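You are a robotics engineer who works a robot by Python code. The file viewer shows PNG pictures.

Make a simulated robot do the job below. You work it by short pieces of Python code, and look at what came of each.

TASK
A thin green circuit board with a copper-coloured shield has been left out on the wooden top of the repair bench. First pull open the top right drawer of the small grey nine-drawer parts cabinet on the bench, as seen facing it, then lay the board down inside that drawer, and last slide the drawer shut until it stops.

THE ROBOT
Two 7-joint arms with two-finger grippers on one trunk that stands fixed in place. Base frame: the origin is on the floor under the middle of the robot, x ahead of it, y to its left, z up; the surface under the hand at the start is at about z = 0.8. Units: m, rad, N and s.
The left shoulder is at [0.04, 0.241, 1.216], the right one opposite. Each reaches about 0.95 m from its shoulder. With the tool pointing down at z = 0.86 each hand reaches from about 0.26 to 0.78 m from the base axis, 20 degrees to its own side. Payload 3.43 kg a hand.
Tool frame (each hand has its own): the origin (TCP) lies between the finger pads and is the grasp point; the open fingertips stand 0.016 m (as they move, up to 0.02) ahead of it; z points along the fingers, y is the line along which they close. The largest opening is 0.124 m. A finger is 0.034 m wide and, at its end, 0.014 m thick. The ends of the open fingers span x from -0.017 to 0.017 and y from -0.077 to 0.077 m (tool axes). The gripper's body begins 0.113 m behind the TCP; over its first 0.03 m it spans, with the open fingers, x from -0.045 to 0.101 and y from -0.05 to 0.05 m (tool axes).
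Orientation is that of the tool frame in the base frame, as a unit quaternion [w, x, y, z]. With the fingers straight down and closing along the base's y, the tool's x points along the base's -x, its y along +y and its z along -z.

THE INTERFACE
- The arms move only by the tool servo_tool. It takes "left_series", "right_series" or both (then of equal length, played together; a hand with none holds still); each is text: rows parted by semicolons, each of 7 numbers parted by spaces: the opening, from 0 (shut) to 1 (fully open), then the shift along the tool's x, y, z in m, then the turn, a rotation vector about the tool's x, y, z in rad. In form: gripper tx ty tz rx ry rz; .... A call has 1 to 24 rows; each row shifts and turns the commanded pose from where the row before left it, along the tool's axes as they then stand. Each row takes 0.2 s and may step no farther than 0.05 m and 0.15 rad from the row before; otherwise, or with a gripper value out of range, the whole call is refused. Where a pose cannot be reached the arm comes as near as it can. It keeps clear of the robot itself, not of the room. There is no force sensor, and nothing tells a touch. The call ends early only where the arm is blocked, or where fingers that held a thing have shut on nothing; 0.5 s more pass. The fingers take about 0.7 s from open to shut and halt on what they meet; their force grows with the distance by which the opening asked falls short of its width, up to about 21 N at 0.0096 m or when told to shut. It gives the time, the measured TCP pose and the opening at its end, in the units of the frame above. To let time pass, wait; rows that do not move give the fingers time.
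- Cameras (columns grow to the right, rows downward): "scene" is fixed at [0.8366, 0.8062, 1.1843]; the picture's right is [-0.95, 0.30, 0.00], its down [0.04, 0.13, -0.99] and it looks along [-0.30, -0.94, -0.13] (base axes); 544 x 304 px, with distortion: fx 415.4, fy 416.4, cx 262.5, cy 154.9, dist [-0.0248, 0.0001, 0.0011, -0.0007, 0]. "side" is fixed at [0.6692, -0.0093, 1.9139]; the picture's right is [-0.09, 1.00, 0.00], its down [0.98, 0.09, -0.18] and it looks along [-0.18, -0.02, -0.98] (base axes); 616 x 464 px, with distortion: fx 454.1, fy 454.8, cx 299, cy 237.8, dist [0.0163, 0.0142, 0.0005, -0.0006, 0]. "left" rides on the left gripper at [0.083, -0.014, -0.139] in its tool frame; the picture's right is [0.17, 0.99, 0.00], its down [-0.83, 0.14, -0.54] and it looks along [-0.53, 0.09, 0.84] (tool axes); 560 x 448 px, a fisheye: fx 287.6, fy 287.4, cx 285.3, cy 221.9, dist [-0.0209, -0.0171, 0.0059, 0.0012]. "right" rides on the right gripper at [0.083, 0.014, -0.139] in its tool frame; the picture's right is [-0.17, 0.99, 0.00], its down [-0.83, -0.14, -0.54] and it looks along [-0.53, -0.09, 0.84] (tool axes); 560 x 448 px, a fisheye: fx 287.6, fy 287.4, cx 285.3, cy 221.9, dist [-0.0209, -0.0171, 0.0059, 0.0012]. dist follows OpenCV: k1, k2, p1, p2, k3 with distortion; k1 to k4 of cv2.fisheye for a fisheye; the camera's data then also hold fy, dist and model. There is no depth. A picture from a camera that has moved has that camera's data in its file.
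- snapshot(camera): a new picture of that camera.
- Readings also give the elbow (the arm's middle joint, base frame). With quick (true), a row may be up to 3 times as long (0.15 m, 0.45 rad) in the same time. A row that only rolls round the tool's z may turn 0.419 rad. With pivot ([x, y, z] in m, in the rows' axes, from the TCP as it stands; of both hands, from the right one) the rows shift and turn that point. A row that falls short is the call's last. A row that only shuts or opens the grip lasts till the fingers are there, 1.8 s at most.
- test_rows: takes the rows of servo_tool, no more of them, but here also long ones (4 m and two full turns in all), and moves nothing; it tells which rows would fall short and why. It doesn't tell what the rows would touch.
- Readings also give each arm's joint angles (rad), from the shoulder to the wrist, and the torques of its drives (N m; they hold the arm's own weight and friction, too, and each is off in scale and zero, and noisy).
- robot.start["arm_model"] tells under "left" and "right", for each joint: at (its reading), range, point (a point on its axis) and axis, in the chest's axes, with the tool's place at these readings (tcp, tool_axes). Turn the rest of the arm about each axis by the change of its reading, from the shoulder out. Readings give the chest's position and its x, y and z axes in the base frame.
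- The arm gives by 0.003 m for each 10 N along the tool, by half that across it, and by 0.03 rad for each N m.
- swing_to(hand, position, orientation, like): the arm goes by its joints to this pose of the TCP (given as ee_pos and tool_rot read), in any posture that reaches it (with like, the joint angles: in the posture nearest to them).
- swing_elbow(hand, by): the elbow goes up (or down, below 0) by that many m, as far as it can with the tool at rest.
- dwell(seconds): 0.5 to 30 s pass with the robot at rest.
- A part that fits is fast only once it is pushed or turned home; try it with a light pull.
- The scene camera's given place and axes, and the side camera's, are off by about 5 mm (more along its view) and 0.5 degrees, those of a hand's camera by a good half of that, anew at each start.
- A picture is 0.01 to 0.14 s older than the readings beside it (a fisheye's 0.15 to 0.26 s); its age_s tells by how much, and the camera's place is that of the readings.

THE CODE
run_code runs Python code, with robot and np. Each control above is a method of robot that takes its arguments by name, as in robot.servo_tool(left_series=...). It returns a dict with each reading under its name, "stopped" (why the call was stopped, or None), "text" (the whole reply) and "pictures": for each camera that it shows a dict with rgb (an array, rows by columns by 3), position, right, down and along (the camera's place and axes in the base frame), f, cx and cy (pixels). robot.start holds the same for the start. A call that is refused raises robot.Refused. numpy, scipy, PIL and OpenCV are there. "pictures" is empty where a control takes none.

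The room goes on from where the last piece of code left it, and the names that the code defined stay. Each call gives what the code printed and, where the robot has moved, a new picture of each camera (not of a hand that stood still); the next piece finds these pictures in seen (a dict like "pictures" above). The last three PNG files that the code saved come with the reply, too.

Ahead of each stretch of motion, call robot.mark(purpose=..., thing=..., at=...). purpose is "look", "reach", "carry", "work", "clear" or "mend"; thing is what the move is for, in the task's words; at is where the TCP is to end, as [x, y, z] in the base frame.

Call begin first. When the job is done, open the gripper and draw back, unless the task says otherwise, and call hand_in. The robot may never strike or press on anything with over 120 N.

Request:
begin()

```text
The code runs in /workdir/runs/start0.
time: 0.0
left_ee_pos: [0.3949, 0.1319, 1.1229]
left_tool_rot: [-0.001, -0.001, 1.0, -0.001]
left_grip_width: 0.124
left_joint angles: [1.895, 0.702, -1.473, 2.107, -1.916, 2.103, -2.417]
left_joint torques: [18.28, -1.53, 8.16, -2.65, 0.01, 0.12, 0.11]
left_elbow: [0.3261, 0.4533, 1.315]
right_ee_pos: [0.3666, -0.1958, 1.1419]
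right_tool_rot: [0.0, 0.002, 1.0, 0.002]
right_grip_width: 0.124
right_joint angles: [1.897, 0.895, -1.384, 2.208, -1.939, 2.244, -2.564]
right_joint torques: [17.56, -2.9, 9.12, -2.62, -0.04, -0.12, 0.03]
right_elbow: [0.2756, -0.5091, 1.3011]
chest position: [-0.0, 0.0013, 1.2145]
chest axes: [[1.0, 0.0, 0.0], [0.0, 1.0, 0.0], [0.0, 0.0, 1.0]]
at 0 s; pictures: scene, right, left, side
```

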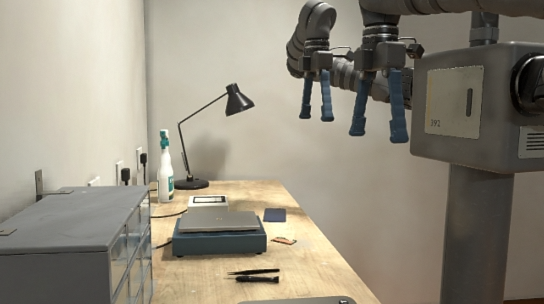

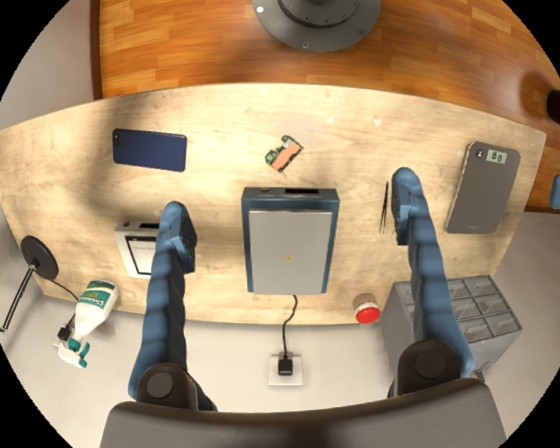

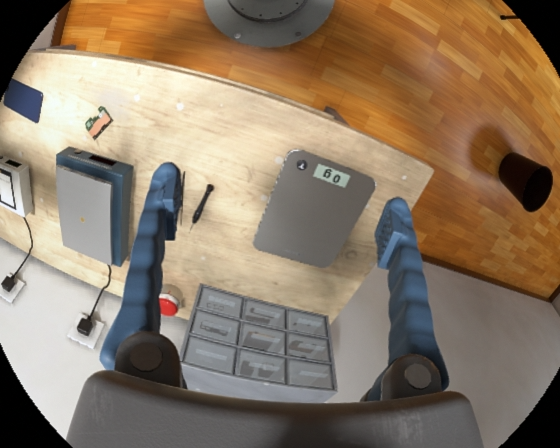

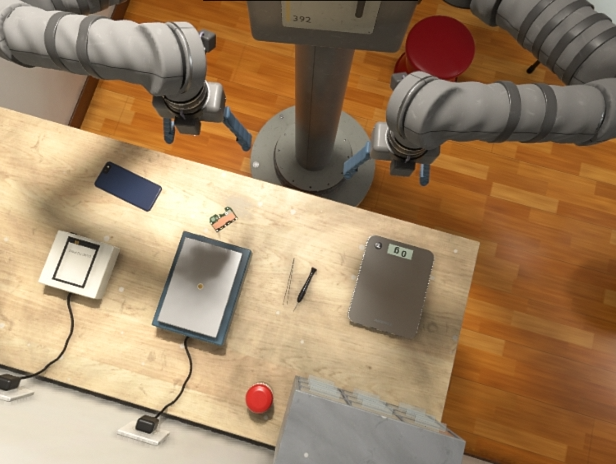

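```python
import cv2, PIL.Image as I
P=robot.start['pictures']
print(robot.start.keys())
for k,p in P.items():
    print(k,{a:b for a,b in p.items() if a!='rgb'})
print(robot.start['arm_model'])
def crop(p,x0,y0,x1,y1,s,name):
    im=p['rgb'][y0:y1,x0:x1]
    I.fromarray(cv2.resize(im,None,fx=s,fy=s,interpolation=cv2.INTER_CUBIC)).save(name)
crop(P['left'],170,270,350,410,6,'a.png')
crop(P['side'],260,355,480,464,5,'b.png')
crop(P['scene'],0,164,200,304,5,'c.png')
```

```text
dict_keys(['stopped', 'text', 'time', 'left_ee_pos', 'left_tool_rot', 'left_grip_width', 'left_joint angles', 'left_joint torques', 'left_elbow', 'right_ee_pos', 'right_tool_rot', 'right_grip_width', 'right_joint angles', 'right_joint torques', 'right_elbow', 'chest position', 'chest axes', 'pictures', 'arm_model'])
scene {'position': array([0.8366, 0.8062, 1.1843]), 'right': array([-0.9526,  0.3043,  0.    ]), 'down': array([ 0.0405,  0.1267, -0.9911]), 'along': array([-0.3016, -0.9441, -0.133 ]), 'f': 415.4, 'cx': 262.5, 'cy': 154.9, 'fy': 416.4, 'dist': array([-0.0248,  0.0001,  0.0011, -0.0007,  0.    ]), 'model': 'radial', 'age_s': 0.105}
right {'position': array([ 0.2825, -0.1838,  1.2818]), 'right': array([0.1666, 0.986 , 0.001 ]), 'down': array([ 0.8308, -0.1409,  0.5384]), 'along': array([ 0.531 , -0.0889, -0.8426]), 'f': 287.6, 'cx': 285.3, 'cy': 221.9, 'fy': 287.4, 'dist': array([-0.0209, -0.0171,  0.0059,  0.0012]), 'model': 'fisheye', 'age_s': 0.159}
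left {'position': array([0.3105, 0.1177, 1.2628]), 'right': array([-0.1674,  0.9859, -0.0015]), 'down': array([0.8308, 0.1418, 0.5382]), 'along': array([ 0.5309,  0.0889, -0.8428]), 'f': 287.6, 'cx': 285.3, 'cy': 221.9, 'fy': 287.4, 'dist': array([-0.0209, -0.0171,  0.0059,  0.0012]), 'model': 'fisheye', 'age_s': 0.192}
side {'position': array([ 0.6692, -0.0093,  1.9139]), 'right': array([-0.09  ,  0.9959,  0.    ]), 'down': array([ 0.9803,  0.0885, -0.1764]), 'along': array([-0.1757, -0.0159, -0.9843]), 'f': 454.1, 'cx': 299.0, 'cy': 237.8, 'fy': 454.8, 'dist': array([ 0.0163,  0.0142,  0.0005, -0.0006,  0.    ]), 'model': 'radial', 'age_s': 0.109}
{'left': {'at': [1.8949, 0.70197, -1.47358, 2.10609, -1.91655, 2.10242, -2.41693], 'range': [[-1.15192, 2.96706], [-0.40143, 2.56563], [-2.56563, 2.56563], [0.03491, 2.51327], [-2.86234, 2.86234], [-2.86234, 2.86234], [-3.00197, 3.00197]], 'point': [[0.04, 0.1683, 0.0], [0.04, 0.2412, 0.0], [0.1195, 0.3122, 0.0267], [0.3232, 0.454, 0.0983], [0.3655, 0.3546, 0.1236], [0.3945, 0.1322, 0.1533], [0.3945, 0.1321, 0.0983]], 'axis': [[0.0, -1.0, 0.0], [-0.3185, 0.0, 0.9479], [-0.7239, -0.6457, -0.2432], [0.3764, -0.0742, -0.9235], [-0.1281, 0.983, -0.1312], [0.573, 0.6501, 0.4991], [0.0004, 0.0013, 1.0]], 'slides': [False, False, False, False, False, False, False], 'tcp': [0.3944, 0.1318, -0.0917], 'tool_axes': [[-1.0, -0.002, 0.0004], [-0.002, 1.0, -0.0013], [-0.0004, -0.0013, -1.0]]}, 'right': {'at': [1.89717, 0.89518, -1.3844, 2.20732, -1.93906, 2.24519, -2.56337], 'range': [[-1.15192, 2.96706], [-0.40143, 2.56563], [-2.56563, 2.56563], [0.03491, 2.51327], [-2.86234, 2.86234], [-2.86234, 2.86234], [-3.00197, 3.00197]], 'point': [[0.04, -0.1684, 0.0], [0.04, -0.2413, 0.0], [0.1051, -0.327, 0.022], [0.2778, -0.5079, 0.0866], [0.3247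, -0.414, 0.1228], [0.3664, -0.1973, 0.1726], [0.3663, -0.1972, 0.1176]], 'axis': [[0.0, -1.0, 0.0], [0.3205, 0.0, -0.9472], [0.5924, -0.7803, 0.2005], [-0.452, -0.1159, 0.8845], [0.1842, 0.958, 0.2197], [-0.4721, 0.7271, -0.4984], [-0.0008, 0.0019, -1.0]], 'slides': [False, False, False, False, False, False, False], 'tcp': [0.3662, -0.1968, -0.0724], 'tool_axes': [[-1.0, 0.0022, 0.0008], [0.0022, 1.0, 0.0019], [-0.0008, 0.0019, -1.0]]}}
at 0 s; pictures: a.png, b.png, c.png
```

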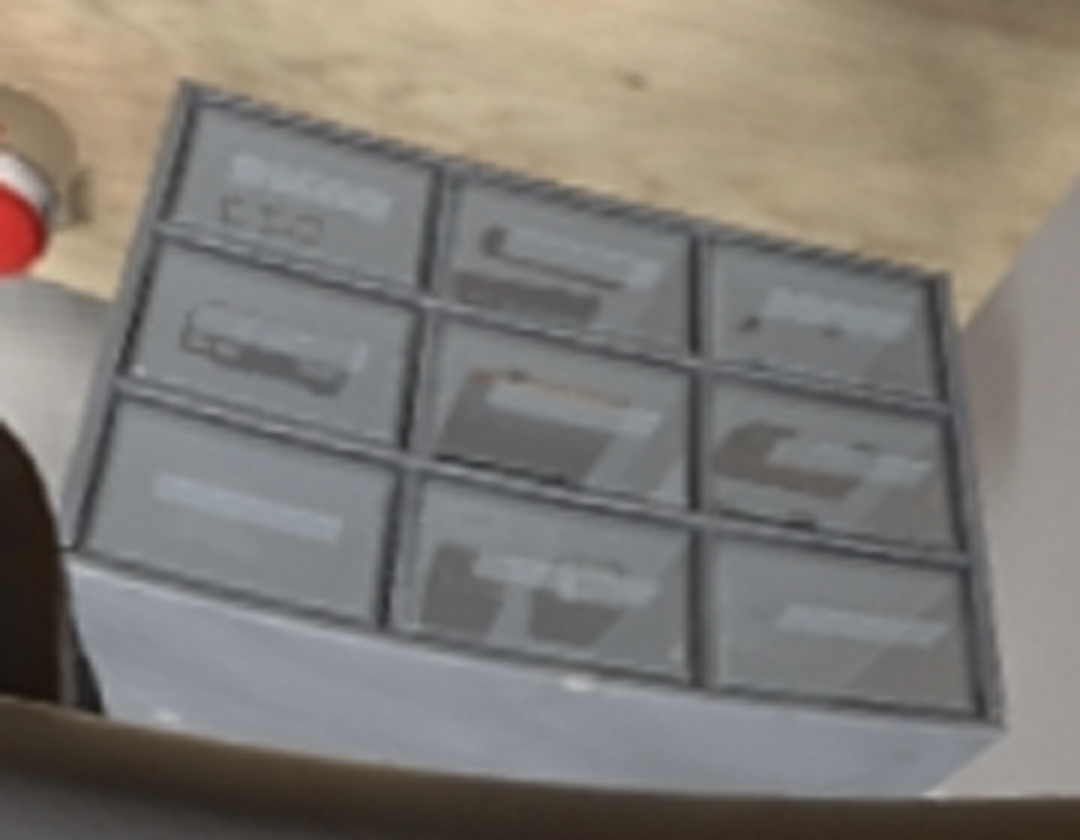

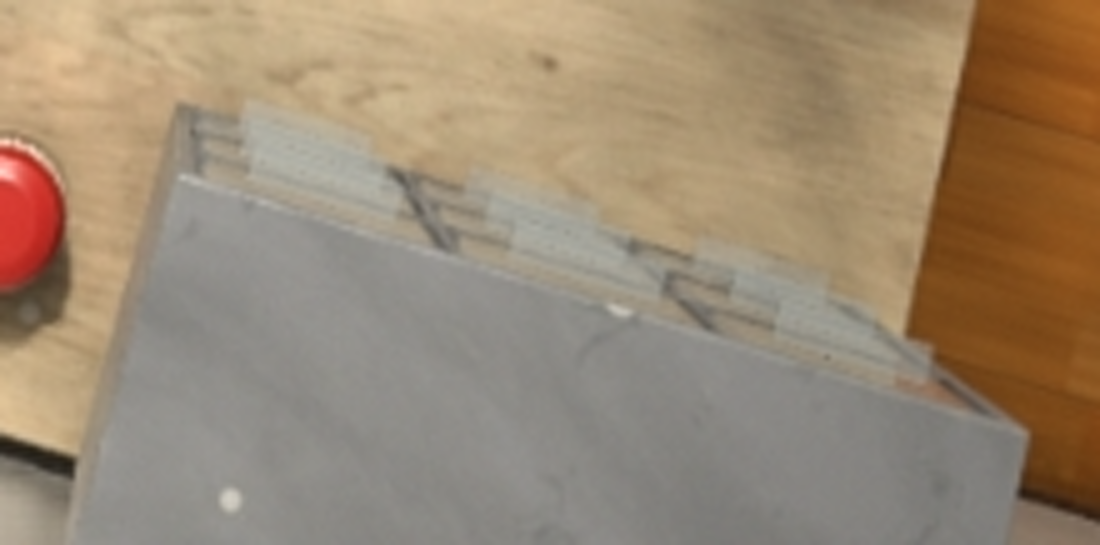

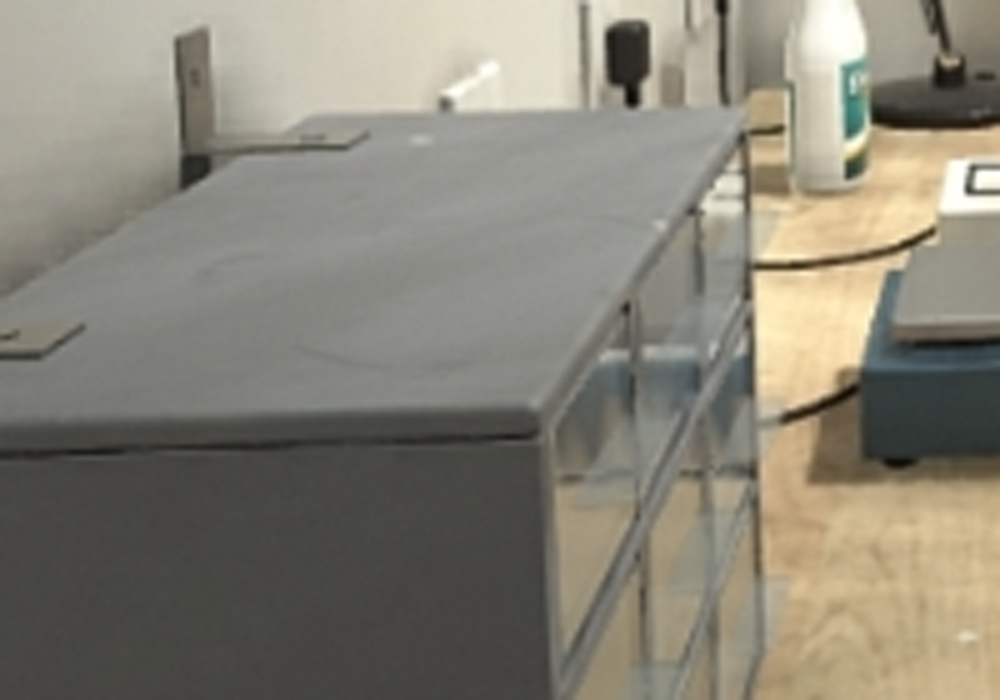

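```python
from scipy.spatial.transform import Rotation as Rot
def Kof(p): return np.array([[p['f'],0,p['cx']],[0,p['fy'],p['cy']],[0,0,1.]])
def Rof(p):
    R=np.array([p['right'],p['down'],p['along']]).T
    u,s,v=np.linalg.svd(R); return u@v
def ray(p,uv):
    a=np.array(uv,float).reshape(1,1,2)
    if p['model']=='fisheye': n=cv2.fisheye.undistortPoints(a,Kof(p),np.array(p['dist']))[0,0]
    else: n=cv2.undistortPoints(a,Kof(p),np.array(p['dist']))[0,0]
    d=Rof(p)@np.array([n[0],n[1],1]); return np.array(p['position']),d/np.linalg.norm(d)
def proj(p,X):
    X=np.atleast_2d(np.array(X,float)); c=(X-p['position'])@Rof(p)
    if p['model']=='fisheye': uv,_=cv2.fisheye.projectPoints(c.reshape(-1,1,3),np.zeros(3),np.zeros(3),Kof(p),np.array(p['dist']))
    else: uv,_=cv2.projectPoints(c.reshape(-1,1,3),np.zeros(3),np.zeros(3),Kof(p),np.array(p['dist']))
    return uv.reshape(-1,2)
def onz(p,uv,z):
    o,d=ray(p,uv); return o+d*(z-o[2])/d[2]
def tri(obs):
    A=np.zeros((3,3));b=np.zeros(3)
    for p,uv in obs:
        o,d=ray(p,uv);M=np.eye(3)-np.outer(d,d);A+=M;b+=M@o
    X=np.linalg.solve(A,b)
    return X,[np.round(proj(p,X)[0]-uv,1) for p,uv in obs]
def un(x0,y0,s,u,v): return np.array([x0+(u+.5)/s-.5,y0+(v+.5)/s-.5])
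L=lambda u,v:(P['left'],un(170,270,6,u,v))
S=lambda u,v:(P['side'],un(260,355,5,u,v))
C=lambda u,v:(P['scene'],un(0,164,5,u,v))
print('top right',tri([L(58,550),S(182,176),C(748,108)]))
print('top left',tri([L(1003,727),S(1028,432),C(541,403)]))
print('bot right',tri([L(183,80),S(180,103),C(765,655)]))
crop(P['right'],255,125,315,185,14,'a.png')
crop(P['side'],195,195,255,245,14,'b.png')
crop(P['left'],70,95,130,150,14,'c.png')
```

```text
top right (array([ 0.80238077, -0.00124108,  1.01812275]), [array([-1.7,  1.2]), array([0.9, 1.7]), array([2. , 1.7])])
top left (array([0.86276671, 0.31796854, 1.0178905 ]), [array([-1.1,  0.7]), array([1.1, 1.7]), array([3.5, 1.7])])
bot right (array([ 0.80342637, -0.00400055,  0.79881801]), [array([-0.8, -0.3]), array([0.5, 2.1]), array([2.1, 0.1])])
at 0 s; pictures: a.png, b.png, c.png
```

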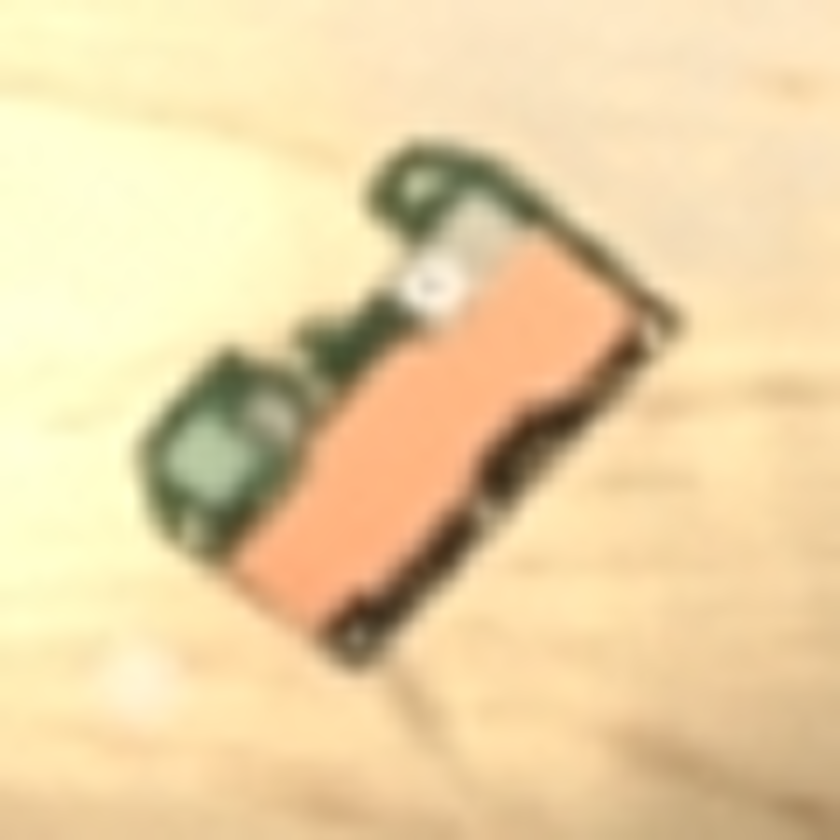

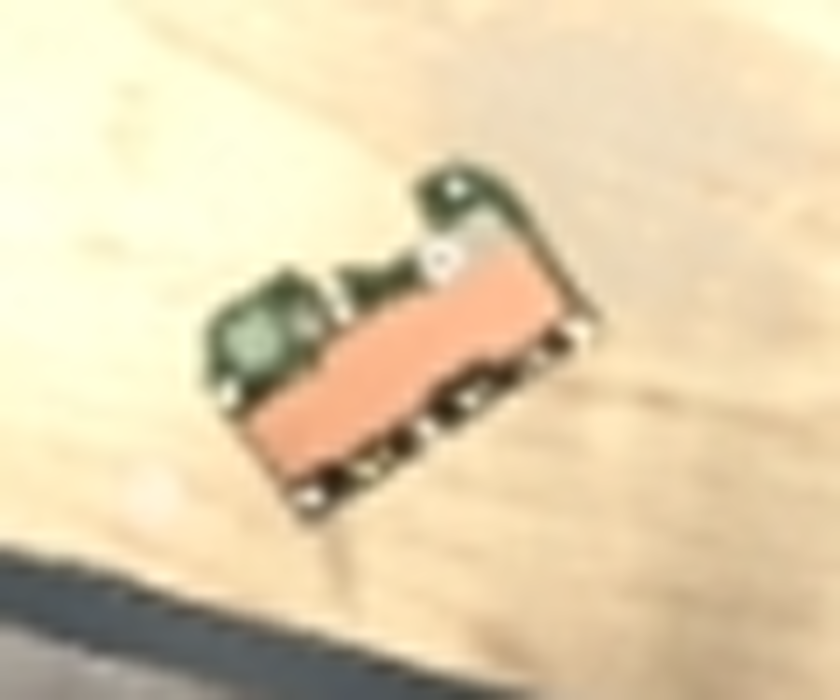

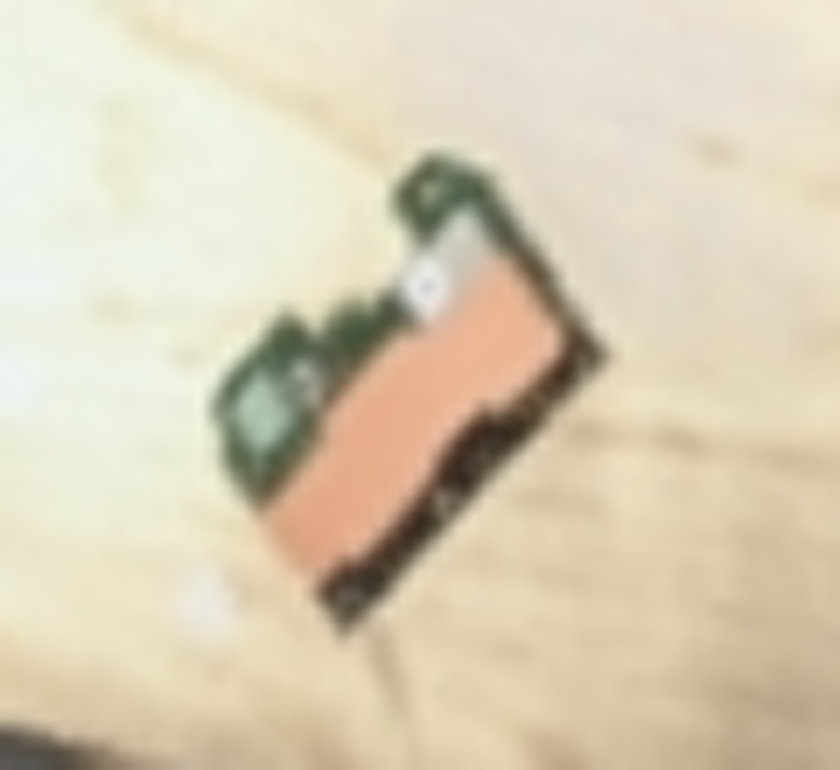

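```python
Rb=lambda u,v:(P['right'],un(255,125,14,u,v))
Sb=lambda u,v:(P['side'],un(195,195,14,u,v))
Lb=lambda u,v:(P['left'],un(70,95,14,u,v))
feat={'c1':[Rb(355,672),Sb(311,526),Lb(345,637)],'c2':[Rb(688,322),Sb(603,322),Lb(610,355)],'w':[Rb(431,287),Sb(441,260),Lb(427,288)],
'g':[Rb(210,460),Sb(255,342),Lb(260,413)],'spot':[Rb(138,682),Sb(152,495),Lb(208,603)],'hole':[Rb(422,185),Sb(456,187),Lb(432,192)]}
for k,v in feat.items(): print(k,tri(v),tri([v[0],v[2]])[0])
crop(P['right'],230,90,560,400,4,'a.png')
crop(P['side'],140,170,490,464,4,'b.png')
crop(P['left'],40,60,440,400,3,'c.png')
```

```text
c1 (array([ 0.47634548, -0.22821321,  0.8066568 ]), [array([-1.3, -0.2]), array([1.3, 0.4]), array([-0.6,  0.2])]) [ 0.47607026 -0.22584696  0.80775859]
c2 (array([ 0.43547734, -0.1798394 ,  0.80713711]), [array([-1.5, -0.8]), array([1.7, 0.6]), array([-1.2,  0.5])]) [ 0.43584727 -0.17735233  0.80709956]
w (array([ 0.4264237 , -0.21038479,  0.80692569]), [array([-1.6, -0.5]), array([1.6, 0.4]), array([-0.8,  0.5])]) [ 0.42624823 -0.20767243  0.80822371]
g (array([ 0.44421394, -0.24150984,  0.80715991]), [array([-1.7, -0.4]), array([1.6, 0.4]), array([-0.6,  0.5])]) [ 0.44363084 -0.23834348  0.8093283 ]
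spot (array([ 0.47324358, -0.2566351 ,  0.80440334]), [array([-1.6, -0.5]), array([1.6, 0.6]), array([-0.8,  0.4])]) [ 0.47288397 -0.25353658  0.80596273]
hole (array([ 0.41306792, -0.20920737,  0.80709864]), [array([-1.6, -0.6]), array([1.6, 0.5]), array([-0.9,  0.5])]) [ 0.41305797 -0.20655066  0.80814799]
at 0 s; pictures: a.png, b.png, c.png
```

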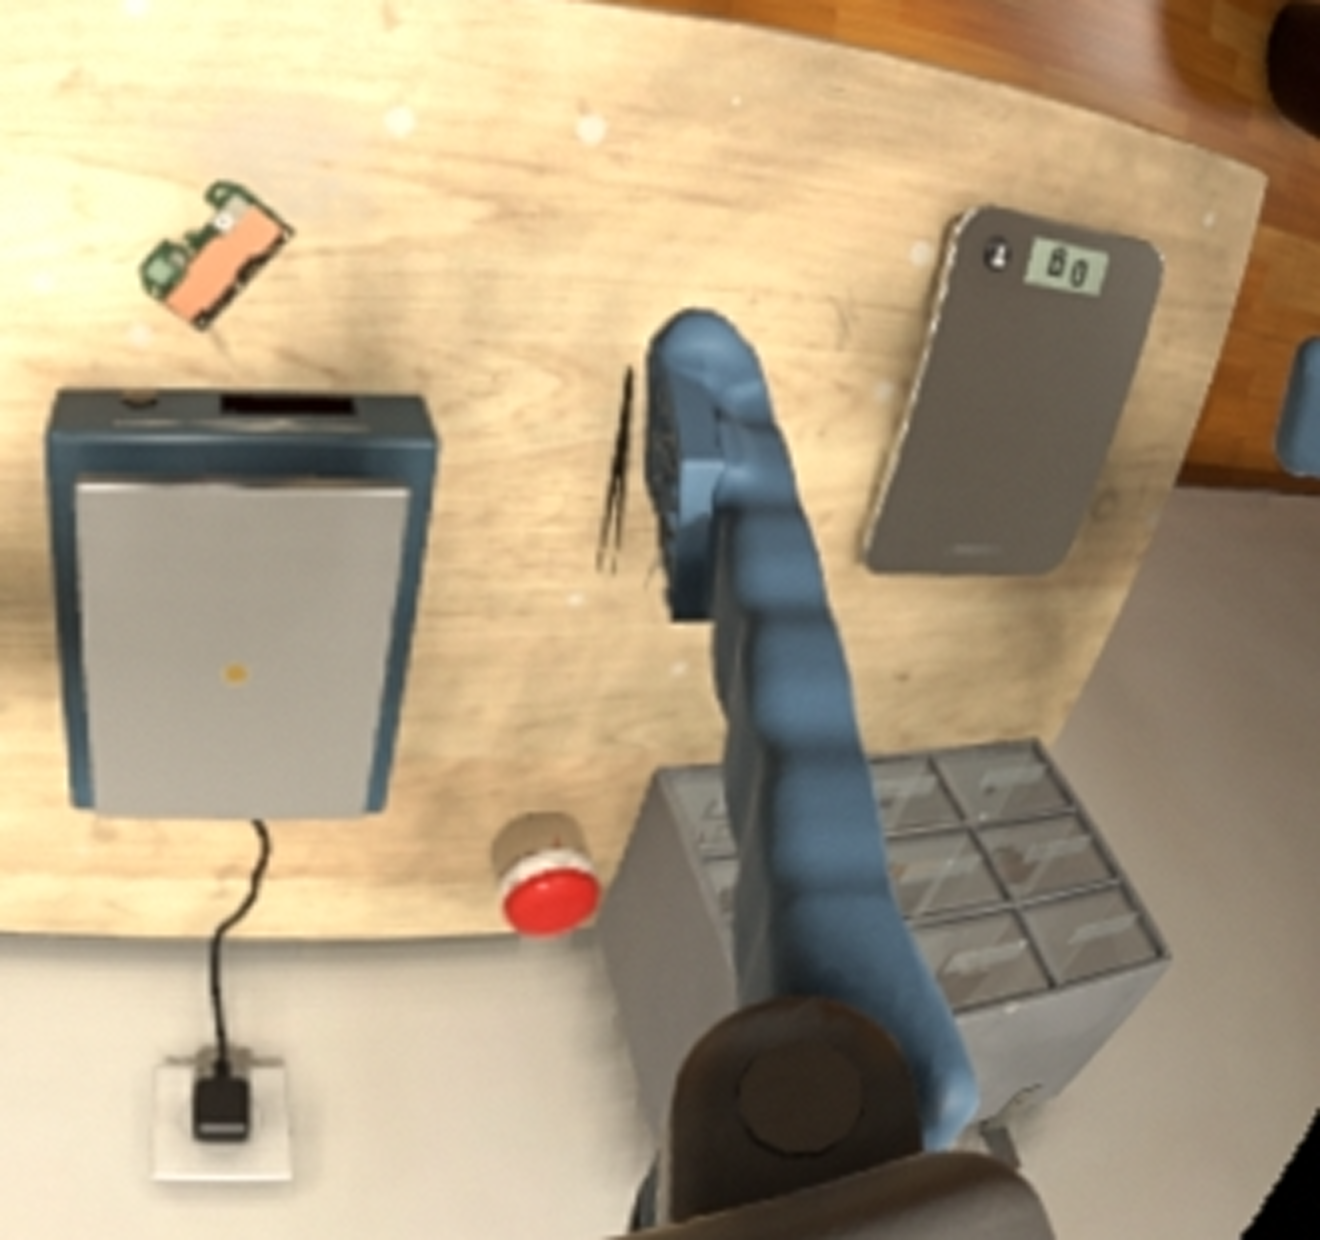

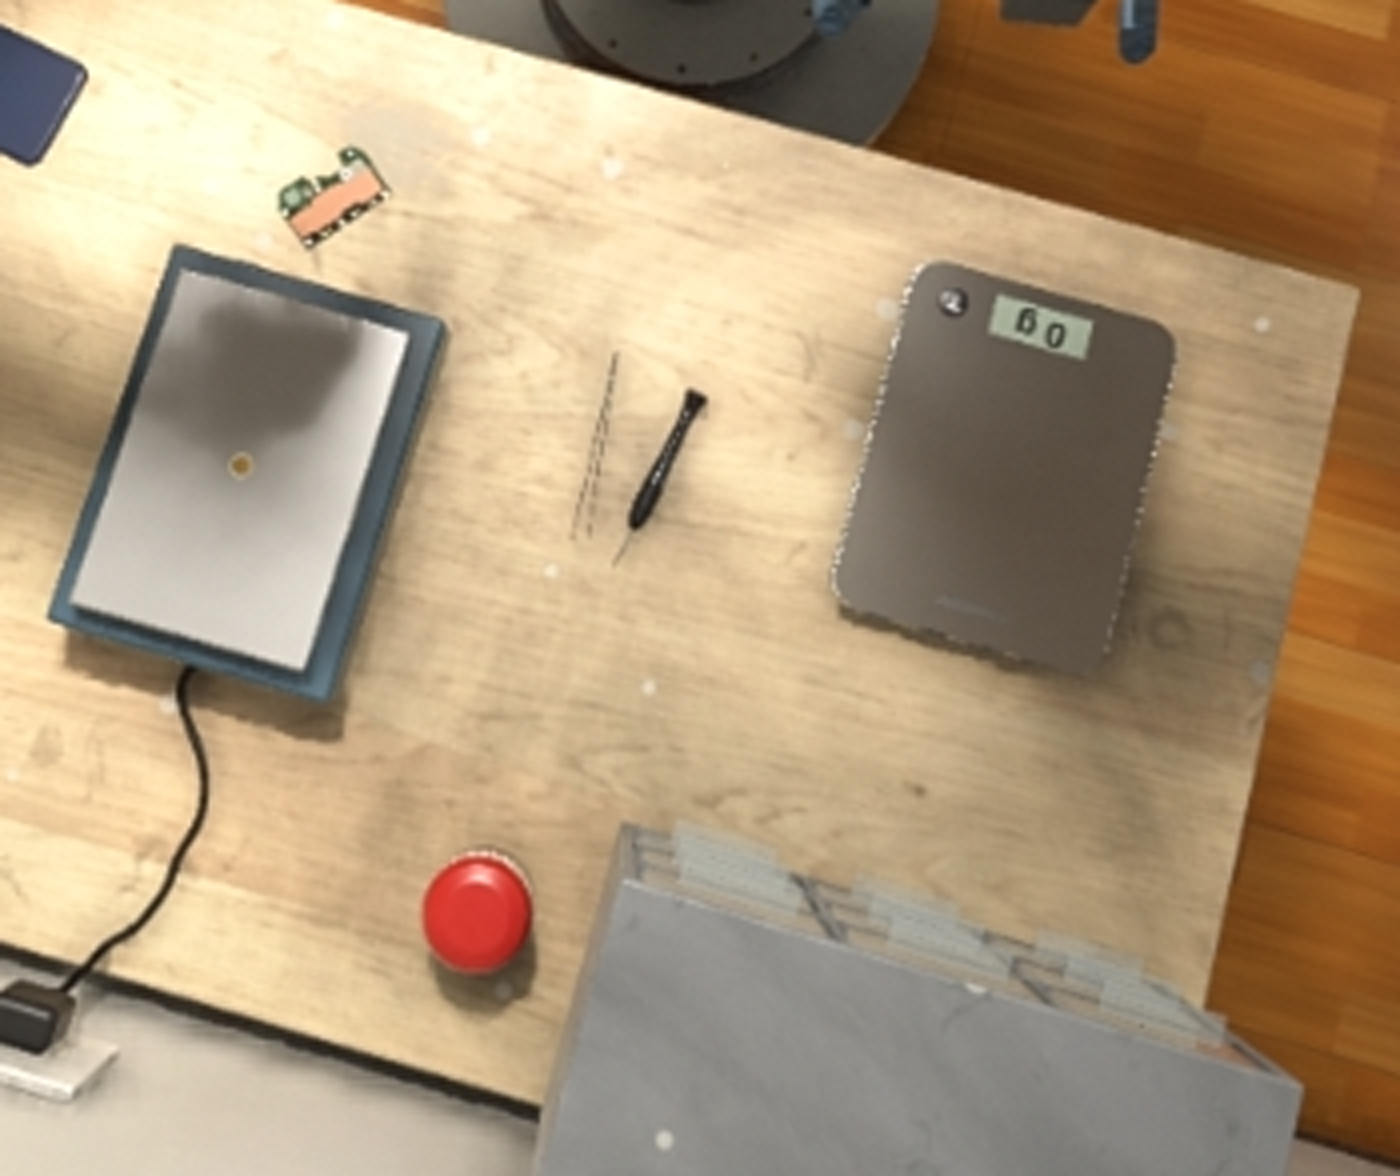

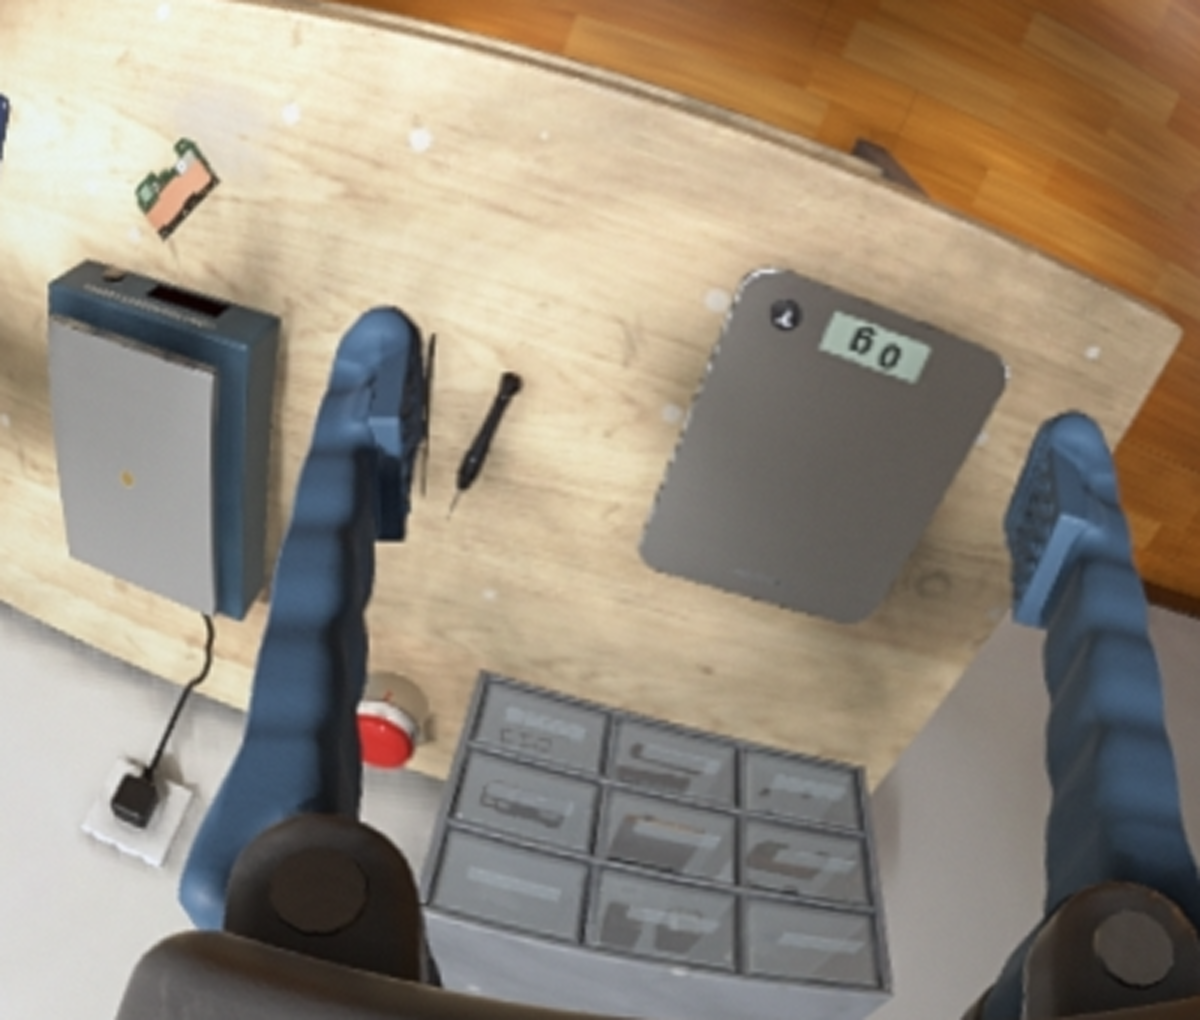

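```python
from scipy.optimize import least_squares
for k in P: P[k]['cam']=k
Ra=lambda u,v:(P['right'],un(230,90,4,u,v))
Sa=lambda u,v:(P['side'],un(140,170,4,u,v))
La=lambda u,v:(P['left'],un(40,60,3,u,v))
feat['T_spot']=feat.pop('spot')
feat.update({'T_s1':[Ra(399,121),Sa(480,134),La(291,113)],'T_s2':[Ra(591,129),Sa(611,167),La(420,139)],
'T_s3':[Ra(1209,219),Sa(1262,324),La(1093,352)],'T_s4':[Ra(679,668),Sa(649,687),La(489,594)],'T_k':[Ra(901,677),Sa(918,791),La(706,669)],
'T_s5':[Ra(136,6),Sa(335,19),La(163,12)],'T_corner':[Ra(1268,176),Sa(1360,290),La(1184,329)],
'dot':[Ra(235,673),Sa(241,465),La(127,478)],
'TR':[L(58,550),S(182,176),C(748,108)],'TL':[L(1003,727),S(1028,432),C(541,403),Ra(1171,958)],'T_BR':[L(183,80),S(180,103),Ra(658,769)],
'T_BL':[L(948,272),Ra(1037,738)],'chip':[L(578,683),S(619,310),C(660,225),Ra(1011,1009)]})
def corr(p,c):
    q=dict(p);R=Rof(p);q['position']=np.array(p['position'])+R@c[:3];R2=R@Rot.from_rotvec(c[3:]).as_matrix()
    q['right'],q['down'],q['along']=R2.T;return q
cams=['scene','side','left','right']
CC={k:np.zeros(6) for k in cams}
def cp(p): return corr(p,CC[p['cam']])
def BA(verbose=True):
    global CC,XX,ZT
    names=list(feat);X0=np.array([tri(feat[k])[0] for k in names])
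    def res(x):
        r=[];c={k:x[6*i:6*i+6] for i,k in enumerate(cams)};zt=x[24];X=x[25:].reshape(-1,3)
        for k in cams:
            s=1 if k in('scene','side') else .55
            r+=list(c[k][:3]/(np.array([.003,.003,.005])*s))+list(c[k][3:]/(.005*s))
        for n,Xi in zip(names,X):
            for p,uv in feat[n]: r+=list((proj(corr(p,c[p['cam']]),Xi)[0]-uv)/p.get('sig',.35))
            if n.startswith('T_'): r.append((Xi[2]-zt)/.0003)
        return np.array(r)
    s=least_squares(res,np.r_[np.zeros(24),.8,X0.ravel()],loss='soft_l1',f_scale=2,x_scale=.003)
    CC={k:s.x[6*i:6*i+6] for i,k in enumerate(cams)};ZT=s.x[24];XX=dict(zip(names,s.x[25:].reshape(-1,3)))
    cov=np.linalg.inv(s.jac.T@s.jac)
    print('ZT',ZT,np.sqrt(cov[24,24]),'cost',s.cost)
    for k in cams: print(k,CC[k].round(4))
    if verbose:
        for n in names: print(n,XX[n].round(4),[list(np.round(proj(cp(p),XX[n])[0]-uv,1)) for p,uv in feat[n]])
np.set_printoptions(suppress=True,precision=4,legacy='1.25')
BA()
print('back',onz(cp(P['scene']),C(315,115)[1],XX['TR'][2]))
crop(P['scene'],285,20,435,155,7,'a.png')
crop(P['scene'],160,190,320,290,7,'b.png')
crop(P['side'],140,70,450,200,4,'c.png')
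```

```text
ZT 0.801969864199601 0.002691691435320314 cost 19.706860477110894
scene [ 0.0026  0.0008  0.0022 -0.004   0.0034 -0.0014]
side [ 0.0002  0.0019  0.0005 -0.0002  0.0052 -0.002 ]
left [ 0.0005  0.0012  0.0008 -0.0003  0.0009  0.0014]
right [-0.001  -0.0005 -0.0011  0.0013  0.0005  0.0002]
c1 [ 0.4771 -0.2264  0.804 ] [[0.2, 0.2], [-0.3, -0.1], [0.1, -0.3]]
c2 [ 0.4363 -0.1778  0.8041] [[-0.0, -0.2], [0.2, 0.3], [-0.2, 0.0]]
w [ 0.4271 -0.2084  0.8042] [[-0.0, 0.1], [0.0, -0.0], [0.0, -0.0]]
g [ 0.4449 -0.2395  0.8047] [[-0.0, 0.1], [-0.0, -0.1], [0.1, -0.0]]
hole [ 0.4137 -0.2073  0.8044] [[-0.0, 0.0], [0.0, 0.0], [-0.0, -0.0]]
T_spot [ 0.474  -0.2547  0.802 ] [[0.0, -0.0], [0.0, 0.0], [-0.0, -0.0]]
T_s1 [ 0.3938 -0.1273  0.802 ] [[-0.0, -0.1], [0.2, 0.2], [-0.2, -0.1]]
T_s2 [ 0.4067 -0.043   0.802 ] [[-0.2, 0.0], [0.3, -0.1], [-0.0, 0.0]]
T_s3 [0.4685 0.367  0.802 ] [[0.0, 0.1], [0.2, -0.1], [-0.2, -0.0]]
T_s4 [0.7213 0.0083 0.802 ] [[-0.1, 0.2], [-0.1, -0.0], [0.3, -0.1]]
T_k [0.766  0.1718 0.8019] [[0.3, 0.2], [-0.2, -0.2], [0.0, 0.1]]
T_s5 [ 0.3271 -0.2274  0.802 ] [[0.0, -0.2], [0.0, 0.0], [-0.1, 0.1]]
T_corner [0.4401 0.4262 0.8019] [[0.1, -0.1], [-0.0, -0.7], [-0.1, 0.6]]
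dot [ 0.6165 -0.2348  0.8741] [[0.0, 0.0], [-0.0, -0.0], [0.0, -0.1]]
TR [0.8007 0.0024 1.0172] [[-0.3, 0.4], [0.1, -0.2], [-0.1, 0.4]]
TL [0.8615 0.3208 1.0181] [[0.2, 0.2], [-0.4, 0.0], [0.0, 0.1], [0.4, 0.2]]
T_BR [0.8006 0.0008 0.8021] [[0.3, -0.2], [-0.1, 0.4], [-0.3, -0.4]]
T_BL [0.8611 0.3203 0.802 ] [[0.0, -0.1], [0.0, 0.1]]
chip [0.834  0.1691 1.0189] [[0.1, -0.4], [0.1, 0.4], [0.1, -0.5], [-0.3, -0.3]]
back [ 0.9569 -0.0364  1.0172]
at 0 s; pictures: a.png, b.png, c.png
```

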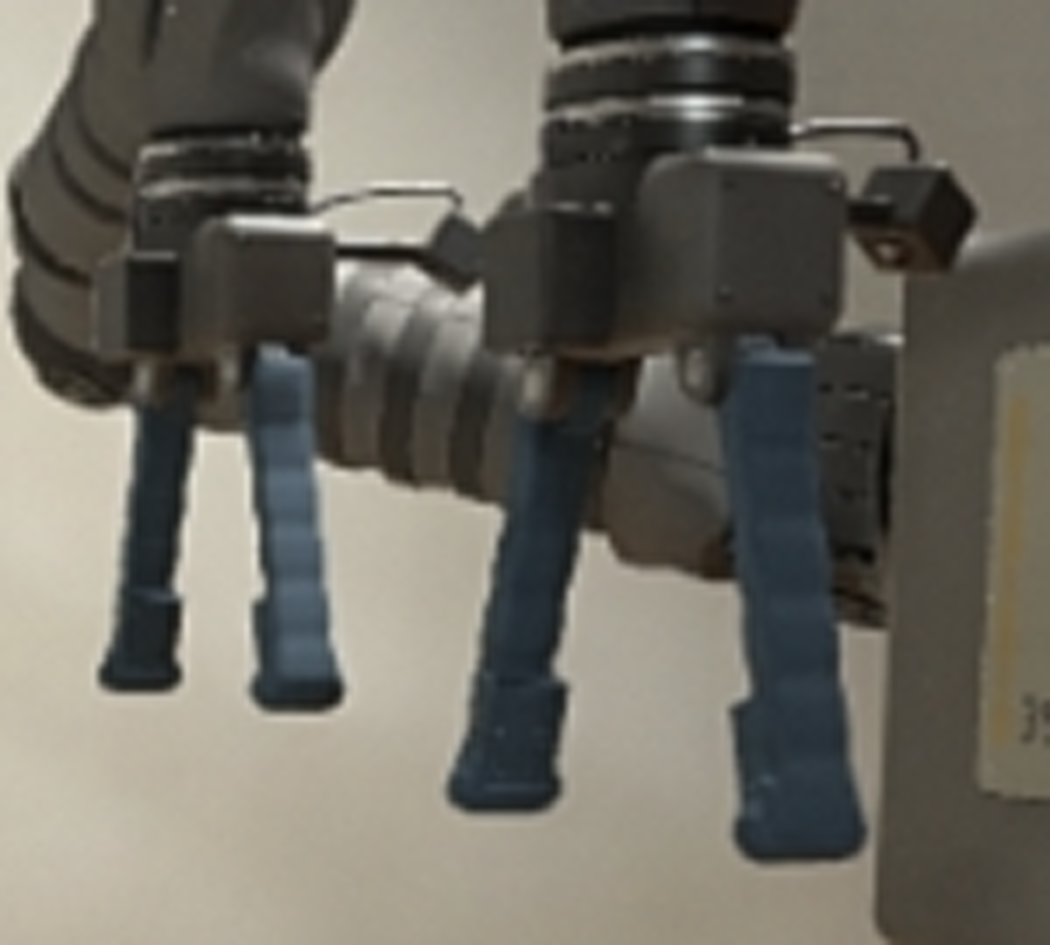

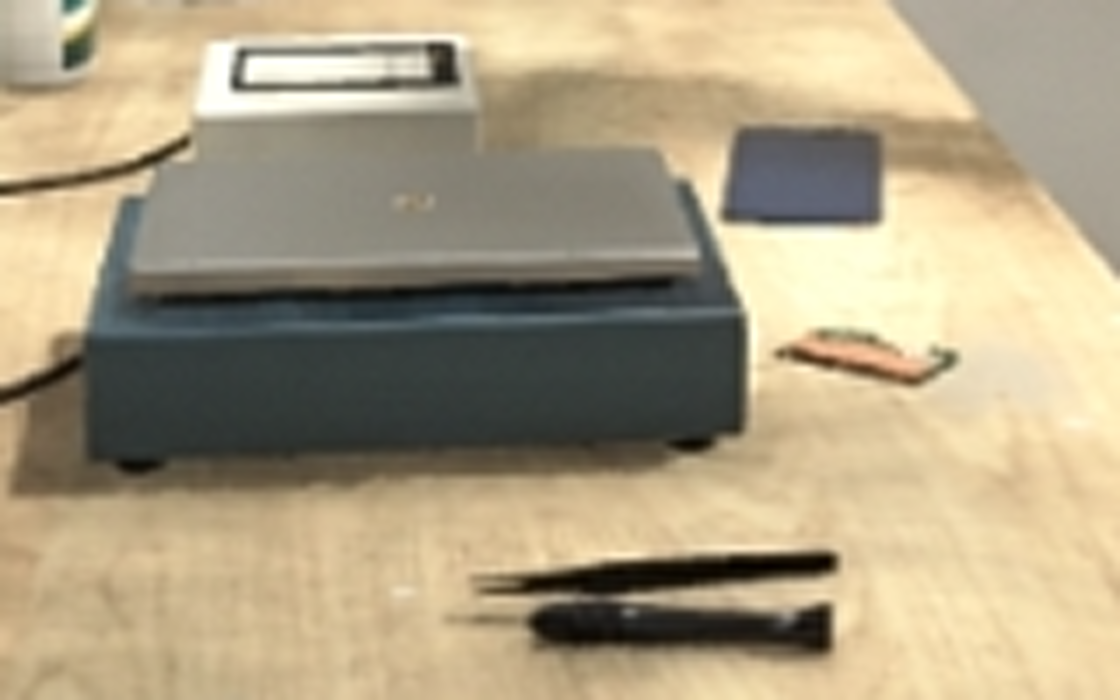

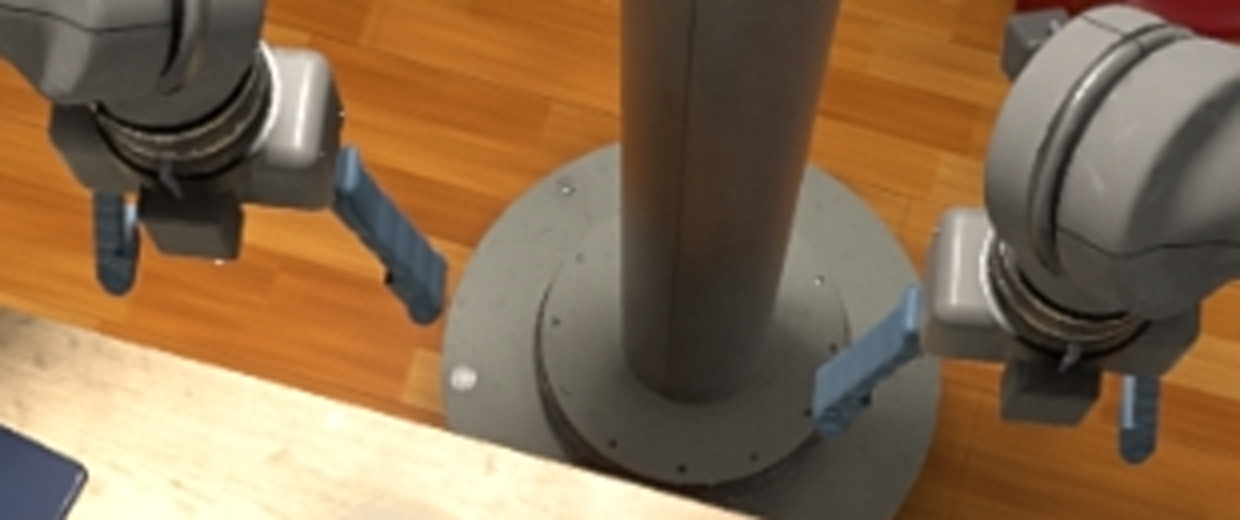

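```python
def avg(cam,n=6):
    ps=[robot.snapshot(camera=cam)['pictures'][cam] for i in range(n)]
    q=dict(ps[-1]);q['rgb']=np.mean([p['rgb'] for p in ps],0).round().astype(np.uint8);q['cam']=cam;return q
A0={k:avg(k) for k in cams}
def cr(p,x0,y0,x1,y1,s): return cv2.resize(p['rgb'][y0:y1,x0:x1],None,fx=s,fy=s,interpolation=cv2.INTER_CUBIC)
def gam(im,g=.6): return ((im/255.)**g*255).astype(np.uint8)
I.fromarray(gam(np.hstack([cr(A0['left'],365,190,425,280,9),cr(A0['left'],140,155,200,245,9),cr(A0['right'],150,195,210,285,9)]))).save('a.png')
O=np.r_[(XX['TR'][:2]+XX['T_BR'][:2])/2,0];U=(XX['TL']+XX['T_BL']-XX['TR']-XX['T_BR']);U[2]=0;W=np.linalg.norm(U)/2;U/=2*W;Z=np.array([0,0,1.]);N=np.cross(Z,U)
print(O,U,N,W)
def cab(u,n,z): return O+u*U+n*N+z*Z
def tocab(X): return np.array([(X-O)@U,(X-O)@N,X[2]])
def ortho(p,o,a,b,na,nb,res):
    g=np.array(o)+np.arange(na)[None,:,None]*res*np.array(a)+np.arange(nb)[:,None,None]*res*np.array(b)
    uv=proj(cp(p),g.reshape(-1,3)).reshape(nb,na,2).astype(np.float32)
    return cv2.remap(p['rgb'],uv[...,0],uv[...,1],cv2.INTER_CUBIC)
def st(im,lo=2,hi=98):
    a,b=np.percentile(im,[lo,hi]);return (np.clip((im-a)/(b-a),0,1)*255).astype(np.uint8)
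I.fromarray(st(cr(A0['left'],175,320,245,380,14))).save('b.png')
I.fromarray(np.vstack([st(cr(A0['side'],290,365,370,410,12)),st(cr(A0['side'],390,400,470,445,12))])).save('c.png')
```

```text
[0.8006 0.0016 0.    ] [0.1869 0.9824 0.    ] [-0.9824  0.1869  0.    ] 0.3246819395125107
at 0 s; pictures: a.png, b.png, c.png
```

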